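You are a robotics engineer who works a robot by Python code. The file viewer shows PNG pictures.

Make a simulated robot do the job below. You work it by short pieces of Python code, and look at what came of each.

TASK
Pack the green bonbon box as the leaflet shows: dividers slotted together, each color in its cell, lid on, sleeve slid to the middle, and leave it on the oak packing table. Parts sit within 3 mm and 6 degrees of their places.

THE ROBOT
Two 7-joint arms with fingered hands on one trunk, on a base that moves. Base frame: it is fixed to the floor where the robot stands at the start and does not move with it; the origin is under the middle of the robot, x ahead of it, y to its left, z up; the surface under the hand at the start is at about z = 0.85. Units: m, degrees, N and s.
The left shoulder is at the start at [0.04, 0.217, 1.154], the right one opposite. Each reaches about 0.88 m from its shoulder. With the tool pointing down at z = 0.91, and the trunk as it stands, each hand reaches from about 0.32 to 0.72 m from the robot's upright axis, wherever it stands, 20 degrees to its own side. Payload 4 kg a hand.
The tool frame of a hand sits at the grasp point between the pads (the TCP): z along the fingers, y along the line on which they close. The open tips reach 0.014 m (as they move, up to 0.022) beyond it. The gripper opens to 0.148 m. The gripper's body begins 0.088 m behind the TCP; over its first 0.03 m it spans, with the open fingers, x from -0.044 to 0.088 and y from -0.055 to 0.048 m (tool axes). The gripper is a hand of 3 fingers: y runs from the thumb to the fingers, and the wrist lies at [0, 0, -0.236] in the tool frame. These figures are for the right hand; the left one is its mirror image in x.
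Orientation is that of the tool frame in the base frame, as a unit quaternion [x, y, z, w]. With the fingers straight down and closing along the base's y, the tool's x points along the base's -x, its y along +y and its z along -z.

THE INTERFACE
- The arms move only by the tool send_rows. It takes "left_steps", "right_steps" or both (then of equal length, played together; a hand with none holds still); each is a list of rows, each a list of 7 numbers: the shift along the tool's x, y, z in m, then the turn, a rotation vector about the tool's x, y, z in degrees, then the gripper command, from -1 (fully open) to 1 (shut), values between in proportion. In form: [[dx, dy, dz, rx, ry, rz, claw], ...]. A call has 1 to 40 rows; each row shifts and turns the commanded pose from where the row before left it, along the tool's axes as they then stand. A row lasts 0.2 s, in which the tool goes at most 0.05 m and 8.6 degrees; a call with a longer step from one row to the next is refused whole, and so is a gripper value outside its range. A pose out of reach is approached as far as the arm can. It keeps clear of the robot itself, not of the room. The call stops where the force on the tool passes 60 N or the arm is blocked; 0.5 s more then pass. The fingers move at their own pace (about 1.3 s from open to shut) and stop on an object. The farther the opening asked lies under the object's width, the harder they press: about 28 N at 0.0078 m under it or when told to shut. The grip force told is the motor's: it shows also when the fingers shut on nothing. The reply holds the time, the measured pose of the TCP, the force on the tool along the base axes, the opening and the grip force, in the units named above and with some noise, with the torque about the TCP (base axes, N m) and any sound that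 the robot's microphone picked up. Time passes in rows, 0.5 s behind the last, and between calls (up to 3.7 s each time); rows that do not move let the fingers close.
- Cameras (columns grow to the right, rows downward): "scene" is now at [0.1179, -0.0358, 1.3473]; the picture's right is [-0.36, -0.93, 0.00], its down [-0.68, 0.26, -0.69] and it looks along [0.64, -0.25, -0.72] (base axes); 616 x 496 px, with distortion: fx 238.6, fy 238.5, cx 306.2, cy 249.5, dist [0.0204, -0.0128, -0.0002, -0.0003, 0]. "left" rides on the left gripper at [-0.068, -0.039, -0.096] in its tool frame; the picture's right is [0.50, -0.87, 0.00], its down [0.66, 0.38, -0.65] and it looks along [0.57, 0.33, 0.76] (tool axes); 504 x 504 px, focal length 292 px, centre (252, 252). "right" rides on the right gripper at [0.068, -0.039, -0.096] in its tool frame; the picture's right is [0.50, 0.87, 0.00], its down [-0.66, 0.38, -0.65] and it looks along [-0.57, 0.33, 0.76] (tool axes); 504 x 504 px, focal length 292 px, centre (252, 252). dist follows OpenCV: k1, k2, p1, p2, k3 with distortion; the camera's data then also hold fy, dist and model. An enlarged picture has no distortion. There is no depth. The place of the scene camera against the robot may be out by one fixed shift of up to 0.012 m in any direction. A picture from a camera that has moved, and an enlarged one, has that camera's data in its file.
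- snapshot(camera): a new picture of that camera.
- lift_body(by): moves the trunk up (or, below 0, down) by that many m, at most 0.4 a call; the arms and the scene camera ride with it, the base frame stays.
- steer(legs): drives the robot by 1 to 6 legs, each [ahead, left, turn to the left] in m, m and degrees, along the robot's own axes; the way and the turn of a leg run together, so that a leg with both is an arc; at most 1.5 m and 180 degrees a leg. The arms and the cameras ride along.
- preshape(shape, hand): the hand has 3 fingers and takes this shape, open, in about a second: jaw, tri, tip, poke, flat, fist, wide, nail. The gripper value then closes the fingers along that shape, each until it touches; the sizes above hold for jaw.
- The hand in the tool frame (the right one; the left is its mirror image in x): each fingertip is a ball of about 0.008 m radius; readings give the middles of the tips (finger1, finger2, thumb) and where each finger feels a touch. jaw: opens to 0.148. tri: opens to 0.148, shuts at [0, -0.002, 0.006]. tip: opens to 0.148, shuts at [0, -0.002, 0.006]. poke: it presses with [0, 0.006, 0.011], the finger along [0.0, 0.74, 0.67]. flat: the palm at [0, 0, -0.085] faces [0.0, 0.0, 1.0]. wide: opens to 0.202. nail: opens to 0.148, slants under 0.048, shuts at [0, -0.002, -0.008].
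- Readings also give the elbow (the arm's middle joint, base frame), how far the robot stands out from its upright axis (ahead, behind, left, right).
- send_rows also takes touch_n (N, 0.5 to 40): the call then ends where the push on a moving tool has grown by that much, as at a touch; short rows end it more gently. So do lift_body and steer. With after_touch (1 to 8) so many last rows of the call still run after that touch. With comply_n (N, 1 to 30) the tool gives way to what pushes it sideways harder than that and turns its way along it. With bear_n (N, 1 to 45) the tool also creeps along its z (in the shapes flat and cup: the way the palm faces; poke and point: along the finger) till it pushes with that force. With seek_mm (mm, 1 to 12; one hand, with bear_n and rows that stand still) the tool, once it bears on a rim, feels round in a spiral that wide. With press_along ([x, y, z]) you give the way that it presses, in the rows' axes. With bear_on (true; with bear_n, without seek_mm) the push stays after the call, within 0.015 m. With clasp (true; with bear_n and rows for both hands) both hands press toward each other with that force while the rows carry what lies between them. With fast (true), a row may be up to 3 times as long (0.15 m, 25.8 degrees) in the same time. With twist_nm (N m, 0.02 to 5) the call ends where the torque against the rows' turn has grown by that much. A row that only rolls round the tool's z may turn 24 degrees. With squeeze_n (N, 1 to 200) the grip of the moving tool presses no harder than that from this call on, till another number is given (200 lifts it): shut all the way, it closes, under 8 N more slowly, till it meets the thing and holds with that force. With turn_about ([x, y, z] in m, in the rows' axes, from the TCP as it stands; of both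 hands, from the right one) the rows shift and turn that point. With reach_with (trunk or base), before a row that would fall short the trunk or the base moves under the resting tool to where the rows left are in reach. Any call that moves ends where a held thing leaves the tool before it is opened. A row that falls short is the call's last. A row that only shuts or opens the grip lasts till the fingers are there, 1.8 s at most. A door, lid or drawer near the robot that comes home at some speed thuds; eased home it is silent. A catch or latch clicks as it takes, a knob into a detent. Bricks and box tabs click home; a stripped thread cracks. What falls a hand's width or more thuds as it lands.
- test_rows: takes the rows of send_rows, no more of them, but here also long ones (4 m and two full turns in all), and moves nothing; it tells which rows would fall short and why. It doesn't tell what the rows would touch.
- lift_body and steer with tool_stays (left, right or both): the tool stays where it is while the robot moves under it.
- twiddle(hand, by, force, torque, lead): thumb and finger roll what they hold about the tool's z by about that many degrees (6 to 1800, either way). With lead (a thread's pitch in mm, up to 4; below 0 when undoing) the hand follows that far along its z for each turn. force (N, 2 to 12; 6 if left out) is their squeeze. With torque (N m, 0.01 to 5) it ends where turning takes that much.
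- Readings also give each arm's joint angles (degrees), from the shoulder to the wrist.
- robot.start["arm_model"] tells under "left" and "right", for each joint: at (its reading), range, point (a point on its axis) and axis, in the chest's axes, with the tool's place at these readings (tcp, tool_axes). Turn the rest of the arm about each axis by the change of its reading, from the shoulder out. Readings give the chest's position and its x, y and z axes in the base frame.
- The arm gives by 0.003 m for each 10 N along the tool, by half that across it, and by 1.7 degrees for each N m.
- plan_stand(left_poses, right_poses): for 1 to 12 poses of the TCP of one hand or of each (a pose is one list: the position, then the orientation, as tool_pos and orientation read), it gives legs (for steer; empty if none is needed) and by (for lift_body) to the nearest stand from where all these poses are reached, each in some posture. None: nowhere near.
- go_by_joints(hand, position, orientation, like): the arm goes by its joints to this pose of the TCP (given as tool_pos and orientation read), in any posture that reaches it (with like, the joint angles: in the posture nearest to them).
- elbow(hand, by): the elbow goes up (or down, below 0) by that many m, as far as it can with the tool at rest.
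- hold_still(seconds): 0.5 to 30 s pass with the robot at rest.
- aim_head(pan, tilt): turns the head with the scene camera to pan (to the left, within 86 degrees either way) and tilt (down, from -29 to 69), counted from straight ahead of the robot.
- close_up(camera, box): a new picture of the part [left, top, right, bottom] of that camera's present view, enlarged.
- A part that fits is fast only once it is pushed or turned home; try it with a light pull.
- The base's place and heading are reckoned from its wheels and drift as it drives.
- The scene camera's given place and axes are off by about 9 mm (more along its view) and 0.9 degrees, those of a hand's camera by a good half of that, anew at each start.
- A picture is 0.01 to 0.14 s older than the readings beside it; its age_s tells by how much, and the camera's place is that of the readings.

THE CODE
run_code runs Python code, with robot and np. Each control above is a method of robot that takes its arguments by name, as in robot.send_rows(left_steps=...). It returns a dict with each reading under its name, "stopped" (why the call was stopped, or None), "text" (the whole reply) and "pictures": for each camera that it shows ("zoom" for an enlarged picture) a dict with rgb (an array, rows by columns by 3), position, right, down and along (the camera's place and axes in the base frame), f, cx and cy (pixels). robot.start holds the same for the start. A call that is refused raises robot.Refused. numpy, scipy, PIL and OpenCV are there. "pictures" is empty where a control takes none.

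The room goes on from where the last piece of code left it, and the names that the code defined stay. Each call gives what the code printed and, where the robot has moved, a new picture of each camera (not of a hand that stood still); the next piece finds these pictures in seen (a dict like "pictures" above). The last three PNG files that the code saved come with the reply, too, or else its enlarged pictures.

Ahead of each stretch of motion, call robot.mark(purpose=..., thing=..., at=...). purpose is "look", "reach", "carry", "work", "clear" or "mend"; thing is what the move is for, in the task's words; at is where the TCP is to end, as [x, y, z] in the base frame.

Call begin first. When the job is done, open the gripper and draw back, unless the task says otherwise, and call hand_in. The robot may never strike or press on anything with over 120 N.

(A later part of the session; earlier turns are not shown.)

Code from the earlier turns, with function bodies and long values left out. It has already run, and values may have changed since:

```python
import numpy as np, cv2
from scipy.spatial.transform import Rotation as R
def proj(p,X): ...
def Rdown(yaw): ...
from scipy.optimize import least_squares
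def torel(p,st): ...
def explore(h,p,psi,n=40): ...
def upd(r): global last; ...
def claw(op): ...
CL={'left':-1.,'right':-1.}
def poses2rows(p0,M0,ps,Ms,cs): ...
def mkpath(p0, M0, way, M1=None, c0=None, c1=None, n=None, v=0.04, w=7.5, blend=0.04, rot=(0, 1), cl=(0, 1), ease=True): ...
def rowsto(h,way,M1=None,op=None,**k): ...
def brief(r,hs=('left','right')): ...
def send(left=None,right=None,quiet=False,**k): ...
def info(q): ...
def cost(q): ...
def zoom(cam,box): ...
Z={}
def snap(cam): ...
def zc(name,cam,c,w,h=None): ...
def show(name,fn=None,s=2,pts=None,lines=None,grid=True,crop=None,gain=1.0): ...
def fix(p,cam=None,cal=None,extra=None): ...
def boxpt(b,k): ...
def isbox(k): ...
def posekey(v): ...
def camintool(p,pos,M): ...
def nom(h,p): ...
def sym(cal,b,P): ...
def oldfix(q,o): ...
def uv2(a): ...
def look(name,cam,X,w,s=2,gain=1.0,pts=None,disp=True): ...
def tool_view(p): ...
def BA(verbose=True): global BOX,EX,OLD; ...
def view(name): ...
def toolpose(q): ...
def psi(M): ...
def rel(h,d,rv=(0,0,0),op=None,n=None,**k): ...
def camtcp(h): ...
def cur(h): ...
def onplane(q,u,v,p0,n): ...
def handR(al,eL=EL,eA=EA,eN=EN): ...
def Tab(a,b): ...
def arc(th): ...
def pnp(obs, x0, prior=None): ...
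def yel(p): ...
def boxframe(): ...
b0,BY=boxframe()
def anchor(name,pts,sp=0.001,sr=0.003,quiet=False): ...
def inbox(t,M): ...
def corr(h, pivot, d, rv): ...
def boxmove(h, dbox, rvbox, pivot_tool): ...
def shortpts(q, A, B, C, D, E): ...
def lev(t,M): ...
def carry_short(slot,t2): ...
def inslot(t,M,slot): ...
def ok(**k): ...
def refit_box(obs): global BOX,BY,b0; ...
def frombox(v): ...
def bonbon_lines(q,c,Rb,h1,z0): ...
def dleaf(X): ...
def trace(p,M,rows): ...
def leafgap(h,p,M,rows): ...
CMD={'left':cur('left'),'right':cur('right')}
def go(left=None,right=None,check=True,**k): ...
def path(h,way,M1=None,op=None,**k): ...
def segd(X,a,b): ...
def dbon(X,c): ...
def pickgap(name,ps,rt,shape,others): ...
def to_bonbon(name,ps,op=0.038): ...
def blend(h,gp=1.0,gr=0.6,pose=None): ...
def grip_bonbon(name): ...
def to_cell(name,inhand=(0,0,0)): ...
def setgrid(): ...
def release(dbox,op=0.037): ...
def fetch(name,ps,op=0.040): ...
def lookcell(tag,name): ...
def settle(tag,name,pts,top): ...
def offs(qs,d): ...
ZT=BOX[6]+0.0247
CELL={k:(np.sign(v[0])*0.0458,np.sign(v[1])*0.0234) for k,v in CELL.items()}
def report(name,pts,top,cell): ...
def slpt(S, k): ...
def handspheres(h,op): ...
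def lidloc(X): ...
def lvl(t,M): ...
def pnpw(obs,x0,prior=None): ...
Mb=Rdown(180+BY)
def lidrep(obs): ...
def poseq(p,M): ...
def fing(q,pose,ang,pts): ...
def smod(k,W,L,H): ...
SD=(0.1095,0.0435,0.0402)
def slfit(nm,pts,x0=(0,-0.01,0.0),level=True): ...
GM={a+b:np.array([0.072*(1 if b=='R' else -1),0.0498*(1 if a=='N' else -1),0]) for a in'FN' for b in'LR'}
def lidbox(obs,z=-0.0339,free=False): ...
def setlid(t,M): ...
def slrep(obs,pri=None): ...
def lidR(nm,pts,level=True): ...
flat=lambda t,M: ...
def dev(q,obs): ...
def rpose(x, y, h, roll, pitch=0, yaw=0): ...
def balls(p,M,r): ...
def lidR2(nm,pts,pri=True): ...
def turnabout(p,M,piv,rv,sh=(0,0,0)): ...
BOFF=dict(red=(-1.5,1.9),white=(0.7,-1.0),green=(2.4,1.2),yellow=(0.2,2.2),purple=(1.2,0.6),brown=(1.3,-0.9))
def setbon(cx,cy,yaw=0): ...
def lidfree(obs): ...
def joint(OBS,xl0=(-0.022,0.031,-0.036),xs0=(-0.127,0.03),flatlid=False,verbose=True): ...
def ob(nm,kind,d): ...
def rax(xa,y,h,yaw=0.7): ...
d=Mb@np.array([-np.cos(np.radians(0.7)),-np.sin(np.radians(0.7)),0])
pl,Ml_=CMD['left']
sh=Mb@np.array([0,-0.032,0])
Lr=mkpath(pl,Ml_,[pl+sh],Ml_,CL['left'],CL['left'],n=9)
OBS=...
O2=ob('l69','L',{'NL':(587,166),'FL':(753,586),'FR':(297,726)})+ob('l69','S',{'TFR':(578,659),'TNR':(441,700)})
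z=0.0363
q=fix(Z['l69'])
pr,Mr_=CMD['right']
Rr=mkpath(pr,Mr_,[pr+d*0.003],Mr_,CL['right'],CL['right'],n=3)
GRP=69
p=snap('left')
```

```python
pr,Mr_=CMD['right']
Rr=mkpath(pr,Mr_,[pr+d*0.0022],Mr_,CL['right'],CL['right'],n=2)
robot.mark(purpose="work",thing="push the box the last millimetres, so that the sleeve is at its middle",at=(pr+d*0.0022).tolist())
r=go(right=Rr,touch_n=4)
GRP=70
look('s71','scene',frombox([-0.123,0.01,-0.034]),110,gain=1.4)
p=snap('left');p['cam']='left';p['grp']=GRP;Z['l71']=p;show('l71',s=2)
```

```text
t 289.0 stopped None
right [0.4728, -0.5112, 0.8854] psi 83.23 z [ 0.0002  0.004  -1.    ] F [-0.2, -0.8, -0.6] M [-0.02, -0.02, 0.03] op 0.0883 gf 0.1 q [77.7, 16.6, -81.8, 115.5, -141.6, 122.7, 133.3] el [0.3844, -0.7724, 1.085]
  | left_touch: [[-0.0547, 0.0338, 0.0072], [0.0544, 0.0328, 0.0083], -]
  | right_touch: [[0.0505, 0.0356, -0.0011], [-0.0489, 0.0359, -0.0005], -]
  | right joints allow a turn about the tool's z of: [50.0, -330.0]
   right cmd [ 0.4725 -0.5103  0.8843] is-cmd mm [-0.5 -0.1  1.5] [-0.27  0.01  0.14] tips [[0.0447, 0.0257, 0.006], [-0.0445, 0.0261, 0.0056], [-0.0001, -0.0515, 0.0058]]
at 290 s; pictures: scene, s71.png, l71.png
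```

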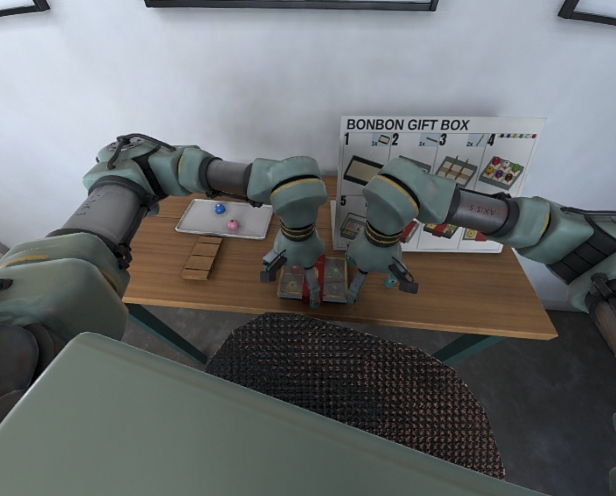

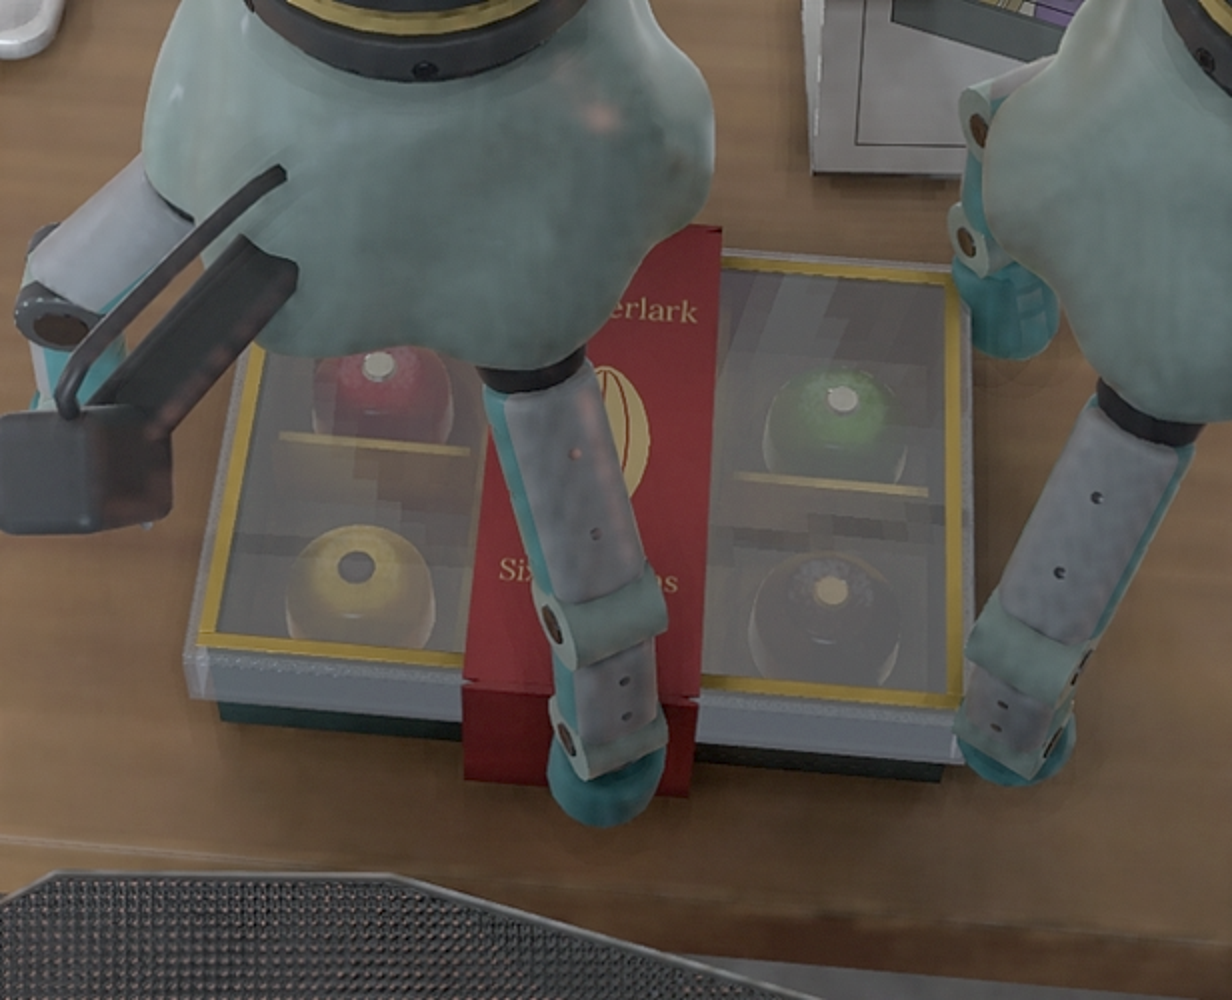

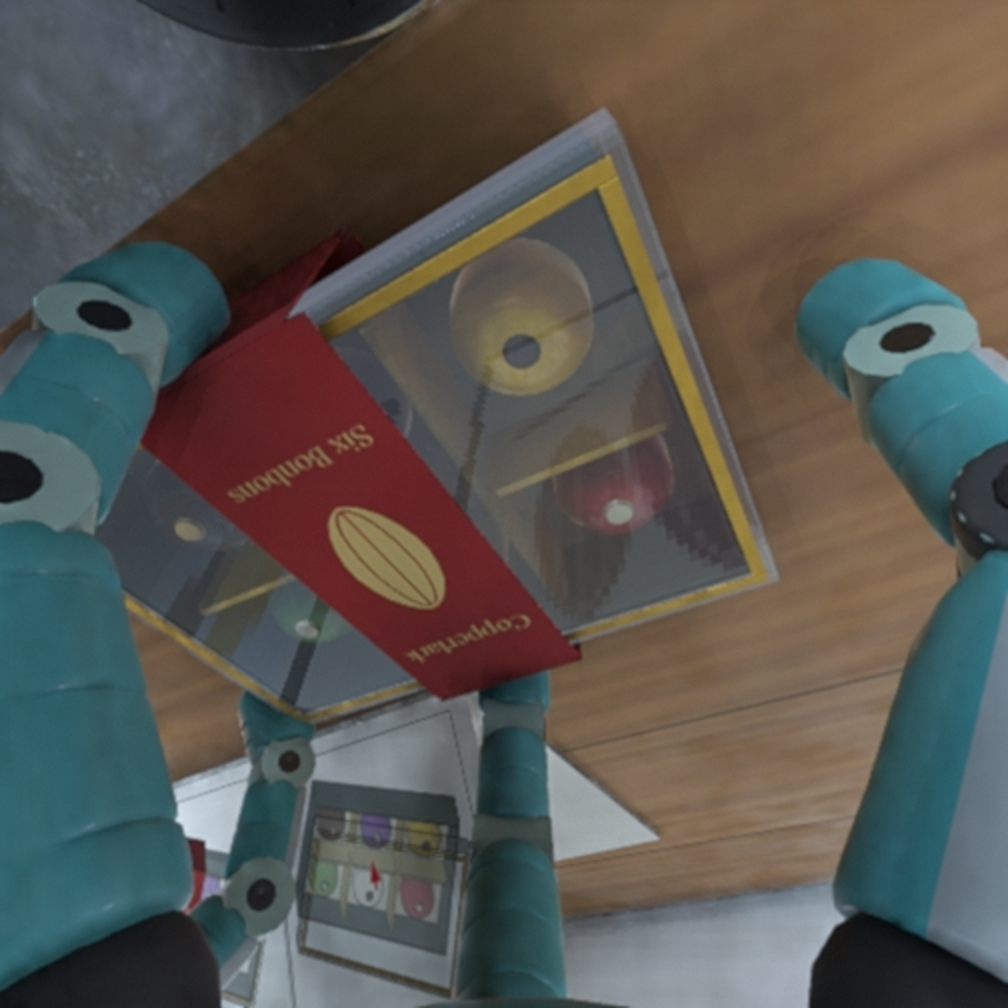

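```python
OBS=ob('s71','P',{'lf1':(811,173),'lf3':(857,144)})+ob('s71','L',{'NL':(197,645),'NR':(961,709),'FR':(957,275)})+ob('s71','S',{'TNR':(722,226),'TNL':(699,704),'TFL':(462,685),'BFL':(464,780),'BNL':(688,798)})
O2=ob('l71','L',{'NL':(610,153),'FL':(766,581),'FR':(308,723)})+ob('l71','S',{'TFR':(581,659),'TNR':(444,700)})
_=joint(OBS+O2,xl0=(-0.123,0.0,-0.036),xs0=(-0.125,0.0))
q=fix(Z['s71']);z=0.0363
print(dev(q,{'NL':(197,645,0.8508+z),'NR':(961,709,0.8508+z),'TNL':(699,704,0.891),'TFL':(462,685,0.891),'BFL':(464,780,0.8508),'BNL':(688,798,0.8508),'bL':(220,722,0.8532),'bR':(941,782,0.8532)}))
# withdrawal plan
pl,Ml_=CMD['left'];pr,Mr_=CMD['right']
eL=pl+np.array([-0.0,0.09,0.13]);eR=pr+np.array([-0.03,-0.10,0.13])
Lr=[[0,0,0,0,0,0,claw(0.146)]]+mkpath(pl,Ml_,[pl+[0,0,0.055],eL],Ml_,claw(0.146),-1,n=9)
R0=mkpath(pr,Mr_,[pr-d*0.012],Mr_,CL['right'],CL['right'],n=1)
Rr=R0+mkpath(pr-d*0.012,Mr_,[pr-d*0.035+[0,0,0.04],eR],Mr_,CL['right'],-1,n=9,cl=(0.3,1))
print(ok(left=Lr,right=Rr),leafgap('left',pl,Ml_,Lr),leafgap('right',pr,Mr_,Rr))
for a,B,op in trace(pl,Ml_,Lr): print(balls(a,B,op/2+0.008))
```

```text
lid [-127.9   -0.6  -35.1] [ 0.87 -0.14  0.57] sleeve [-127.2    0.7] 0.12 rms 0.94 max 2.9
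lid corners in sleeve frame {'FL': [-74.2, -53.9, -36.1], 'FR': [73.5, -52.8, -35.7], 'NL': [-75.0, 50.0, -34.5], 'NR': [72.7, 51.2, -34.2]} centre [ -0.7  -1.4 -35.1]
[('NL', array([-200.1,   48.9,  -36.3])), ('NR', array([-57.3,  50.1, -36.3])), ('TNL', array([-105.7,   55.1,  -40.2])), ('TFL', array([-149.4,   54.9,  -40.2])), ('BFL', array([-149.6,   55.1,    0. ])), ('BNL', array([-105.6,   55.2,    0. ])), ('bL', array([-198.8,   47.9,   -2.4])), ('bR', array([-56.7,  48.8,  -2.4]))]
True 0.03922976155103253 0.05114783378304971
[array([-118.4,  -70.2,  -26.6]), array([-117.5,   70.1,  -26.6]), array([-239.4,    0.7,  -26.6])]
[array([-118.3,  -70.2,  -33.6]), array([-117.5,   70.2,  -33.6]), array([-239.5,    0.7,  -33.6])]
[array([-118.3,  -70.3,  -47.6]), array([-117.4,   70.2,  -47.6]), array([-239.6,    0.7,  -47.6])]
[array([-120.4,  -70.2,  -68.4]), array([-119.5,   70.6,  -68.4]), array([-241.8,    0.9,  -68.4])]
[array([-133.9,  -68.9,  -92.6]), array([-133.1,   72.1,  -92.6]), array([-255.6,    2.3,  -92.6])]
[array([-154.1,  -67. , -111.8]), array([-153.2,   74.3, -111.8]), array([-276. ,    4.4, -111.8])]
[array([-175.4,  -64.9, -129.7]), array([-174.5,   76.7, -129.7]), array([-297.6,    6.7, -129.7])]
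[array([-191.4,  -63.3, -143.2]), array([-190.5,   78.5, -143.2]), array([-313.8,    8.3, -143.2])]
[array([-202.1,  -62.3, -152.1]), array([-201.2,   79.7, -152.1]), array([-324.6,    9.4, -152.1])]
[array([-207.4,  -61.8, -156.6]), array([-206.5,   80.2, -156.6]), array([-330. ,   10. , -156.6])]
at 292 s; pictures: scene
```

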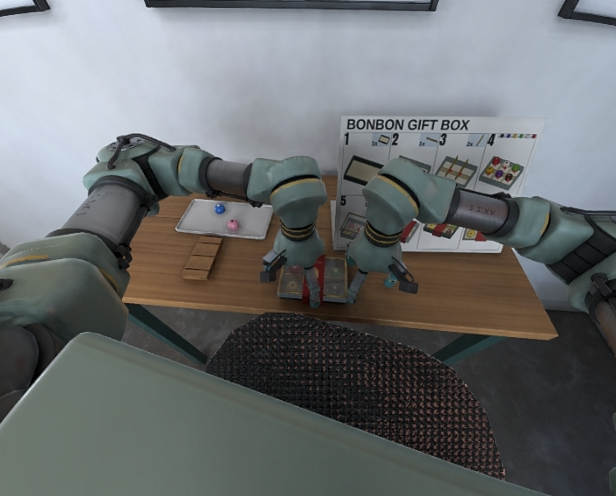

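```python
robot.mark(purpose="clear",thing="packed bonbon box",at=eL.tolist())
r=go(left=Lr,right=Rr)
GRP=71
look('s72','scene',frombox([-0.127,0.0,-0.03]),100,gain=1.3)
look('s72w','scene',frombox([-0.10,-0.08,-0.03]),420,gain=1.1)
```

```text
t 294.3 stopped None
left [0.4879, -0.2794, 1.0128] psi -95.50 z [ 0.0057 -0.0063 -1.    ] F [0.4, 0.4, 0.1] M [0.0, 0.0, 0.02] op 0.1475 gf 0.0 q [94.0, 50.3, -72.0, 137.4, -118.5, 127.6, 146.8] el [0.5367, -0.0123, 1.1843]
right [0.4401, -0.6092, 1.014] psi 83.23 z [ 0.0024  0.0059 -1.    ] F [0.6, 0.0, 1.1] M [-0.01, 0.01, 0.01] op 0.1482 gf 0.0 q [92.3, 32.4, -73.1, 121.9, -126.4, 130.9, 122.0] el [0.33, -0.855, 1.1781]
  | left joints allow a turn about the tool's z of: [320.0, -50.0]
  | right joints allow a turn about the tool's z of: [70.0, -300.0]
   left cmd [ 0.4874 -0.2813  1.0134] is-cmd mm [-1.3  1.7 -1.4] [-0.3   0.25 -0.11] tips [[-0.0709, 0.0414, 0.0057], [0.0706, 0.0416, 0.0061], [-0.0003, -0.0821, 0.0055]]
   right cmd [ 0.4425 -0.6103  1.0143] is-cmd mm [-2.3  1.1  0.1] [-0.22 -0.09  0.06] tips [[0.0702, 0.0417, 0.0057], [-0.0711, 0.0406, 0.0057], [-0.0005, -0.0817, 0.0061]]
at 294 s; pictures: scene, right, left, s72.png, s72w.png
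```

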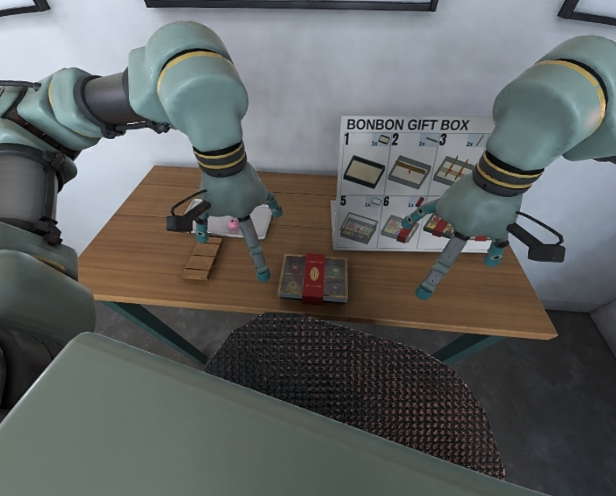

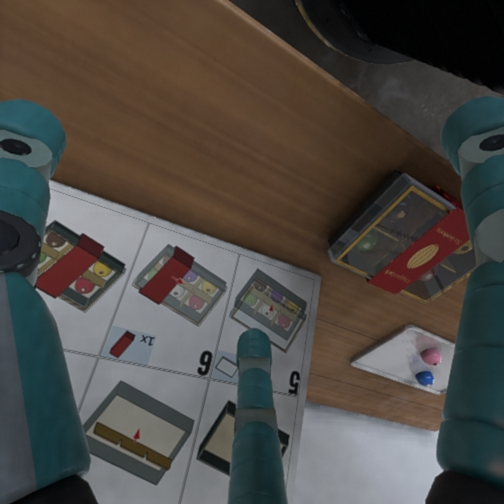

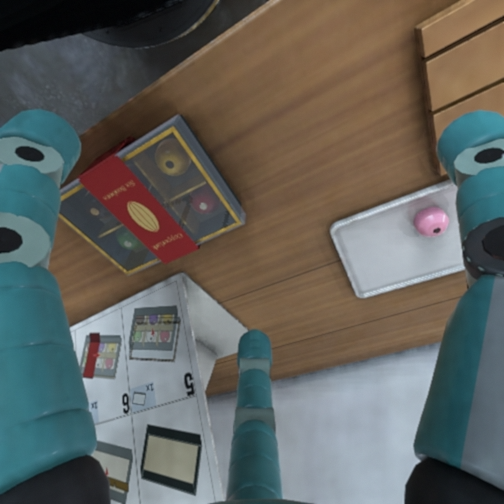

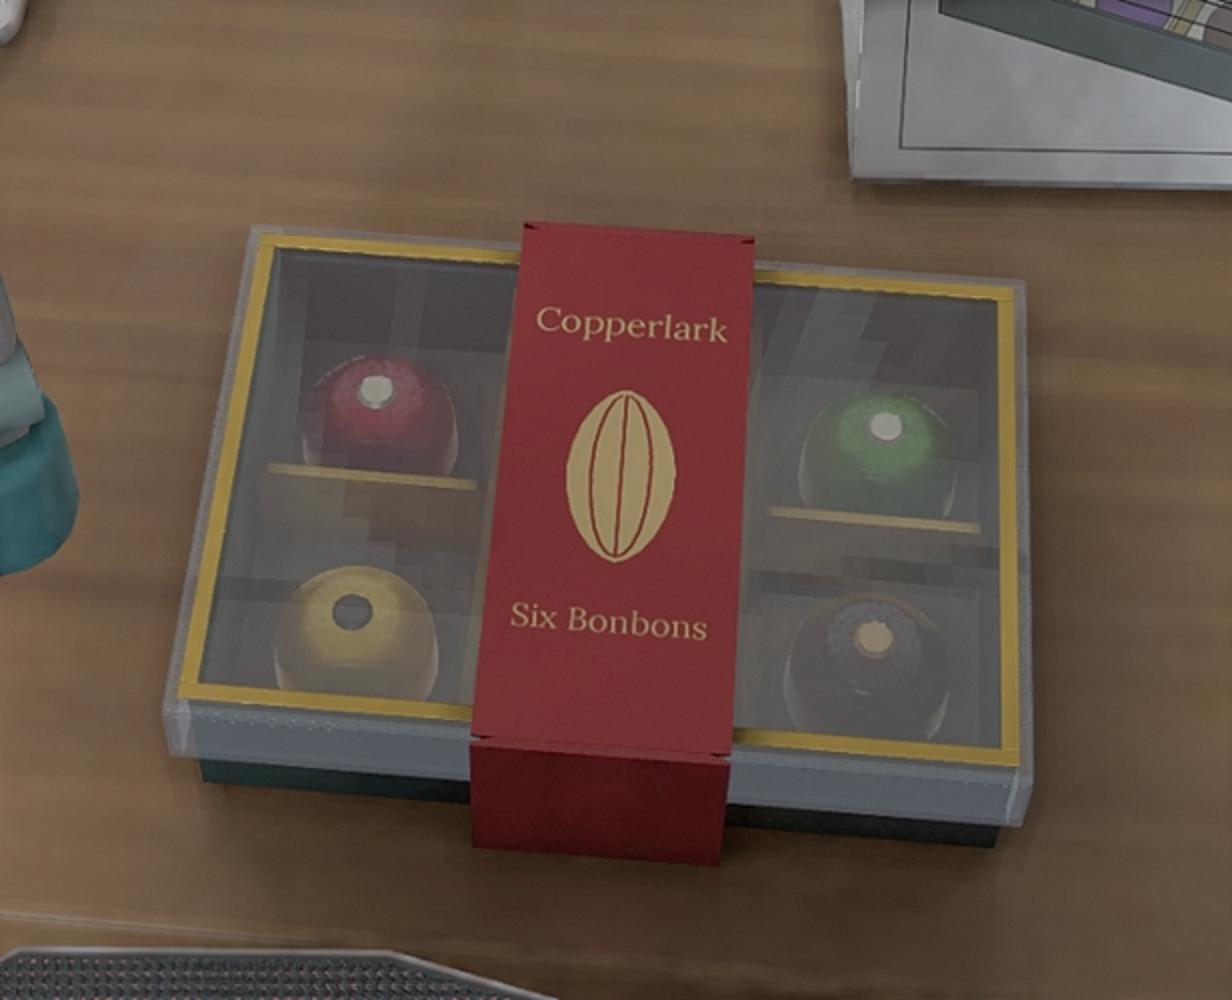

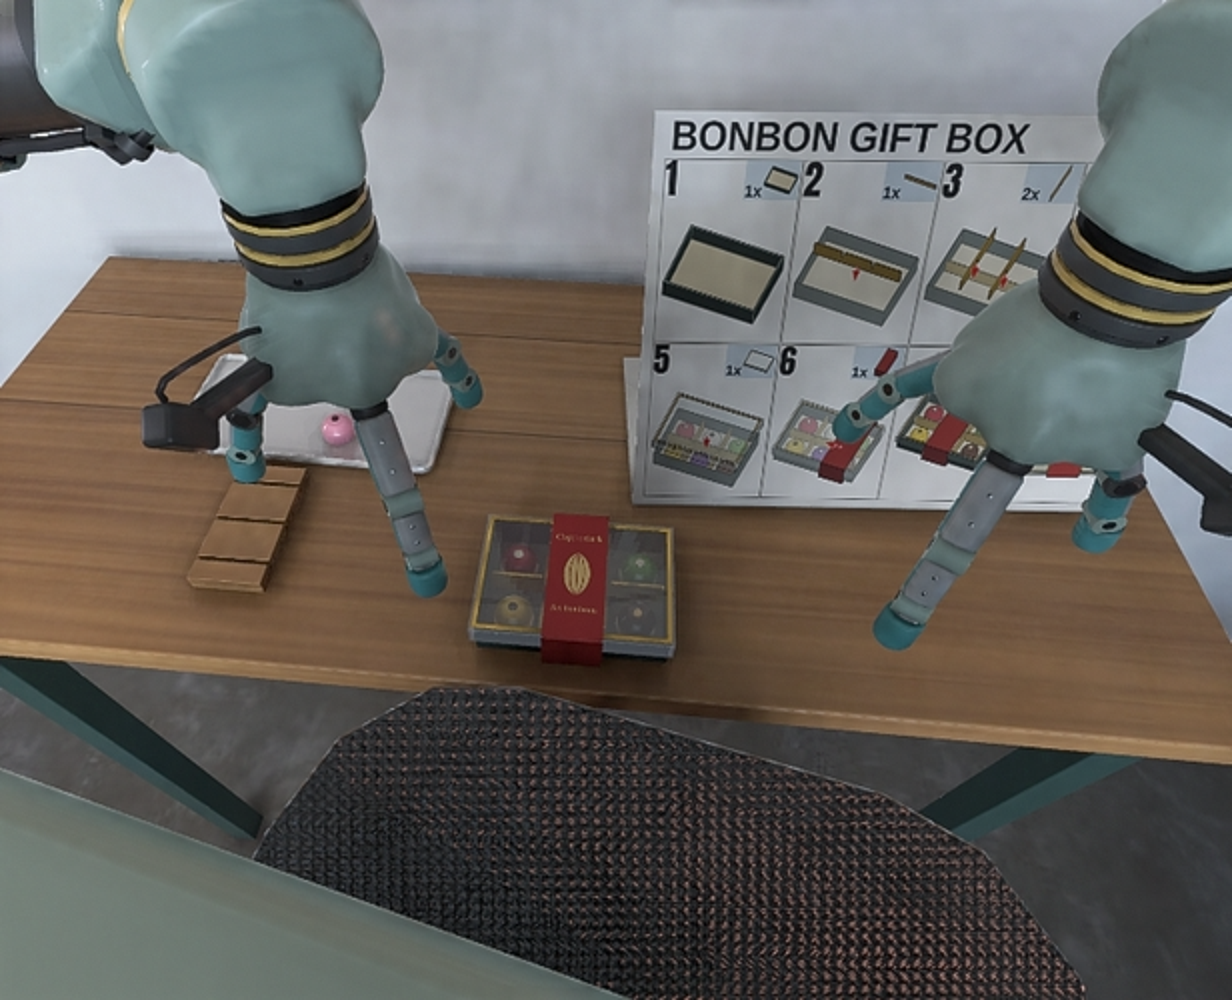

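```python
q=fix(Z['s72']);z0=0.8508
D=dict(dev(q,{'FL':(261,232,z0+.0363),'FR':(1014,286,z0+.0363),'NL':(178,697,z0+.0363),'NR':(1019,766,z0+.0363),
 'TFR':(524,222,z0+.0402),'TNR':(755,236,z0+.0402),'TFL':(470,743,z0+.0402),'TNL':(731,763,z0+.0402),'BFL':(472,847,z0),'BNL':(720,866,z0),
 'bL':(203,782,z0+.0024),'bR':(994,848,z0+.0024),'red':(376,390,ZT+.0024),'green':(886,426,ZT+.0024),'yellow':(352,611,ZT+.0024),'brown':(874,636,ZT+.0024)}))
for k,v in D.items(): print(k,v)
print('lid',np.mean([D[k] for k in('FL','FR','NL','NR')],0),'sleeve',np.mean([D[k] for k in('TFR','TNR','TFL','TNL')],0),'box x',(D['bL']+D['bR'])/2)
print(CELL,BOFF,ZT)
look('l72','left',frombox([-0.127,0.0,-0.03]),220,gain=1.4)
look('r72','right',frombox([-0.127,0.0,-0.03]),200,gain=1.4)
look('r72b','right',np.array([0.57,-0.68,0.90]),260,gain=1.2)
```

```text
FL [-199.1  -51.   -36.3]
FR [-55.5 -50.2 -36.3]
NL [-199.6   48.6  -36.3]
NR [-56.6  49.7 -36.3]
TFR [-148.8  -54.6  -40.2]
TNR [-104.8  -55.   -40.2]
TFL [-148.8   55.1  -40.2]
TNL [-105.    55.1  -40.2]
BFL [-149.    55.1    0. ]
BNL [-104.7   55.     0. ]
bL [-198.4   47.7   -2.4]
bR [-56.5  48.7  -2.4]
red [-174.1  -22.8  -27.1]
green [-78.5 -22.7 -27.1]
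yellow [-173.    24.4  -27.1]
brown [-80.3  21.7 -27.1]
lid [-127.7     -0.725  -36.3  ] sleeve [-126.85    0.15  -40.2 ] box x [-127.45   48.2    -2.4 ]
{'red': (np.float64(-0.0458), np.float64(-0.0234)), 'white': (np.float64(0.0), np.float64(-0.0234)), 'green': (np.float64(0.0458), np.float64(-0.0234)), 'yellow': (np.float64(-0.0458), np.float64(0.0234)), 'purple': (np.float64(0.0), np.float64(0.0234)), 'brown': (np.float64(0.0458), np.float64(0.0234))} {'red': (-1.5, 1.9), 'white': (0.7, -1.0), 'green': (2.4, 1.2), 'yellow': (0.2, 2.2), 'purple': (1.2, 0.6), 'brown': (1.3, -0.9)} 0.8755105696052978
at 294 s; pictures: l72.png, r72.png, r72b.png
```

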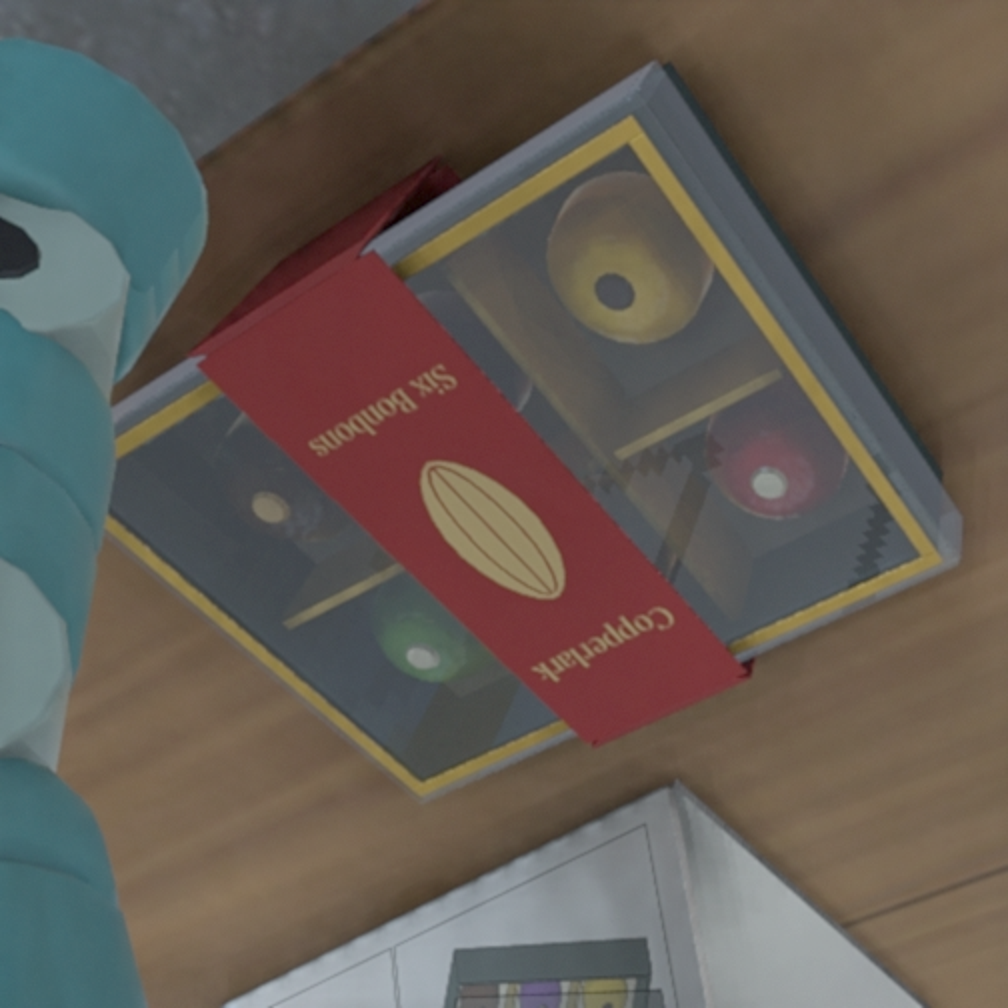

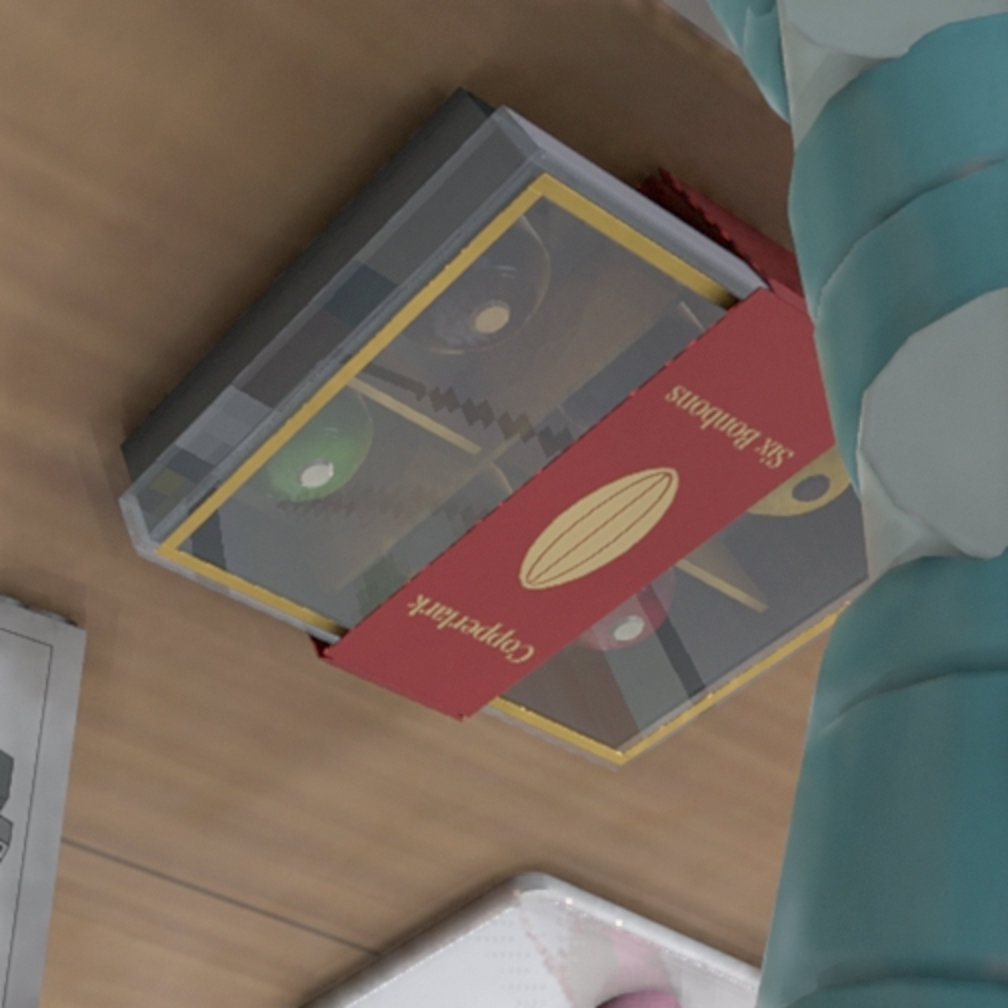

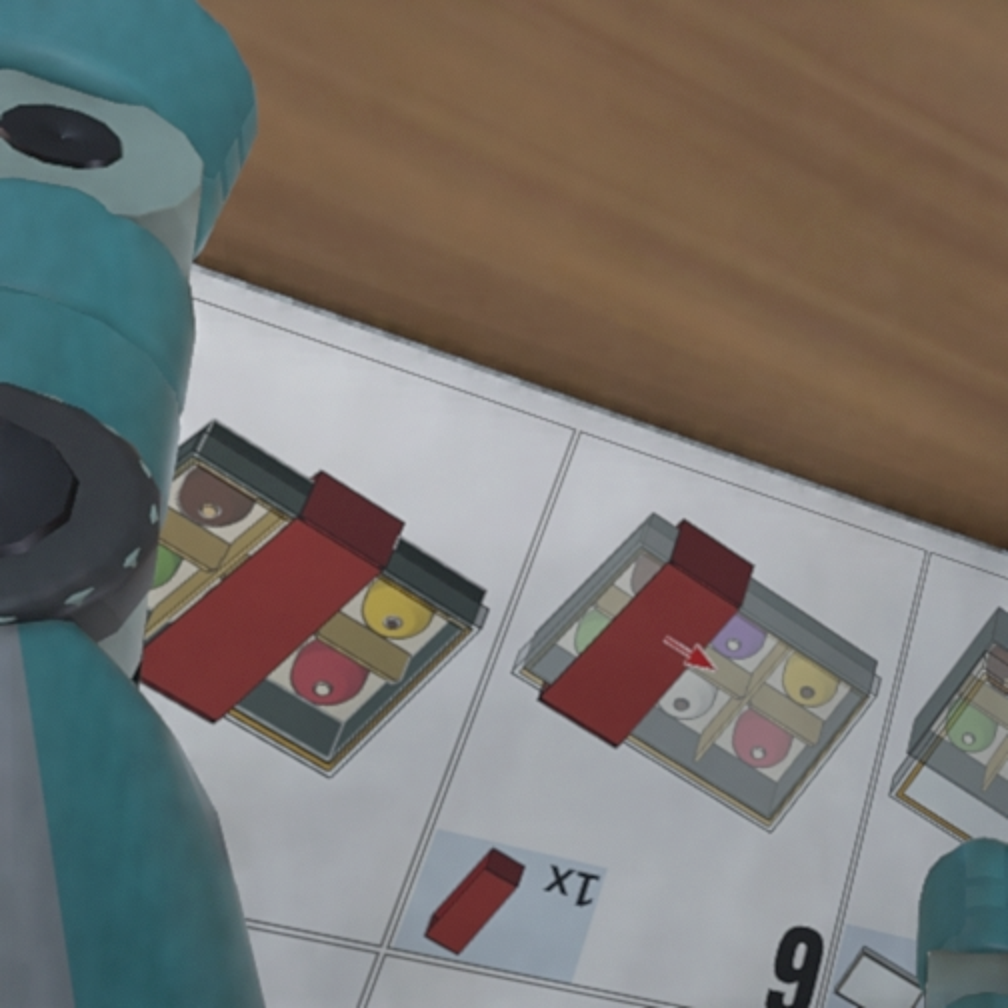

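```python
from scipy import ndimage as ni
def cen(nm,uv,rad):
    # centroid of the light/dark top dot near uv (2x coords)
    a=Z[nm]['rgb'].astype(float);u,v=uv[0]/2,uv[1]/2;r=int(rad)
    y0,x0=int(round(v))-r,int(round(u))-r;w=a[y0:y0+2*r+1,x0:x0+2*r+1]
    c=w[r-1:r+2,r-1:r+2].reshape(-1,3).mean(0);ring=np.r_[w[0],w[-1],w[:,0],w[:,-1]];b=np.median(ring,0)
    t=((w-b)@(c-b))/((c-b)@(c-b));lab,n=ni.label(t>0.55);m=ni.binary_fill_holes(lab==lab[r,r]);yy,xx=np.nonzero(m)
    return (round(2*(xx.mean()+x0+0.5),1),round(2*(yy.mean()+y0+0.5),1))
BB={'s72':{'red':(376,390),'green':(886,426),'yellow':(352,611),'brown':(874,636)},
    'l72':{'yellow':(615,291),'red':(768,483),'green':(422,657),'brown':(269,507)},
    'r72':{'brown':(491,319),'green':(317,474),'red':(628,628),'yellow':(810,488)}}
for nm in BB:
    for k in BB[nm]:
        c=cen(nm,BB[nm][k],14);print(nm,k,BB[nm][k],c)
        if np.hypot(*(np.array(c)-BB[nm][k]))<4: BB[nm][k]=c
LL={'s72':{'FL':(261,232),'FR':(1014,286),'NL':(178,697),'NR':(1019,766)},'l72':{'NL':(632,116),'FL':(940,561),'FR':(422,797)},'r72':{'NR':(544,174),'FR':(155,551),'FL':(621,767)}}
SS={'s72':{'TFR':(524,222),'TNR':(755,236),'TFL':(470,743),'TNL':(731,763),'BFL':(472,847),'BNL':(720,866)},'l72':{'TFR':(752,676),'TNR':(595,745)},'r72':{'TNR':(319,656),'TFR':(464,721)}}
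XX={'s72':{(-1,1):(203,782),(1,1):(994,848)},'r72':{(1,1):(462,87),(1,-1):(120,448)}}
names=['s72','l72','r72'];bk=['red','green','yellow','brown']
def f(x):
    Ml=Mb@R.from_rotvec(x[3:6]).as_matrix();tl=frombox(x[:3])
    Ms=Mb@R.from_rotvec([0,0,x[8]]).as_matrix()@Mb.T@Rdown(270+BY);ts=frombox([x[6],x[7],-SD[2]])
    Mx=Mb@R.from_rotvec([0,0,x[11]]).as_matrix();tx=frombox([x[9],x[10],-0.0024]);r=[]
    for i,nm in enumerate(names):
        q=fix(Z[nm],extra=x[21+6*i:27+6*i]);e=lambda X,uv:list(proj(q,X)[0]-np.array(uv)/2)
        for k,uv in LL[nm].items(): r+=e(tl+Ml@GM[k],uv)
        for k,uv in SS[nm].items(): r+=e(ts+Ms@smod(k,*SD),uv)
        for k,uv in XX.get(nm,{}).items(): r+=e(tx+Mx@[k[0]*0.0707,k[1]*0.04875,0],uv)
        for k,uv in BB[nm].items():
            j=bk.index(k);r+=e(tx+Mx@[CELL[k][0]+x[13+2*j],CELL[k][1]+x[14+2*j],-x[12]],uv)
    for i in range(3): r+=list(x[21+6*i:24+6*i]/0.003)+list(x[24+6*i:27+6*i]/0.005)
    return np.array(r)
s=least_squares(f,np.r_[-0.1277,-0.0007,-0.0363,0,0,0,-0.127,0,0,-0.1273,-0.0005,0,0.0247,np.zeros(8),np.zeros(18)],x_scale=0.001)
x=s.x;sd=np.sqrt(np.diag(np.linalg.inv(s.jac.T@s.jac)))*s.fun[:-18].std()
print('rms',s.fun[:-18].std().round(2),'lid',(x[:3]*1000).round(1),np.degrees(x[3:6]).round(2),'sleeve',(x[6:8]*1000).round(1),np.degrees(x[8]).round(2),'box',(x[9:11]*1000).round(1),np.degrees(x[11]).round(2),'top',x[12].round(4))
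for j,k in enumerate(bk): print(k,(x[13+2*j:15+2*j]*1000).round(2),np.hypot(*x[13+2*j:15+2*j]*1000).round(2),'+-',(sd[13+2*j:15+2*j]*1000).round(2))
```

```text
s72 red (376, 390) (np.float64(376.3), np.float64(390.4))
s72 green (886, 426) (np.float64(886.1), np.float64(426.1))
s72 yellow (352, 611) (np.float64(352.3), np.float64(612.4))
s72 brown (874, 636) (np.float64(874.9), np.float64(636.9))
l72 yellow (615, 291) (np.float64(614.5), np.float64(291.7))
l72 red (768, 483) (np.float64(769.1), np.float64(484.8))
l72 green (422, 657) (np.float64(421.8), np.float64(658.5))
l72 brown (269, 507) (np.float64(269.3), np.float64(508.7))
r72 brown (491, 319) (np.float64(492.0), np.float64(319.5))
r72 green (317, 474) (np.float64(317.6), np.float64(475.6))
r72 red (628, 628) (np.float64(629.7), np.float64(629.1))
r72 yellow (810, 488) (np.float64(811.5), np.float64(488.0))
rms 0.67 lid [-128.1   -0.2  -37. ] [-0.06 -0.06  0.49] sleeve [-127.4    0.3] 0.04 box [-127.5   -0.6] 0.52 top 0.0248
red [-1.49  1.73] 2.28 +- [0.27 0.3 ]
green [2.5  1.19] 2.77 +- [0.26 0.24]
yellow [0.03 2.14] 2.14 +- [0.24 0.28]
brown [ 1.26 -0.95] 1.58 +- [0.23 0.22]
at 294 s; pictures: none, as the robot has not moved
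```

Request:
hand_in()

```text
Handed in.
```

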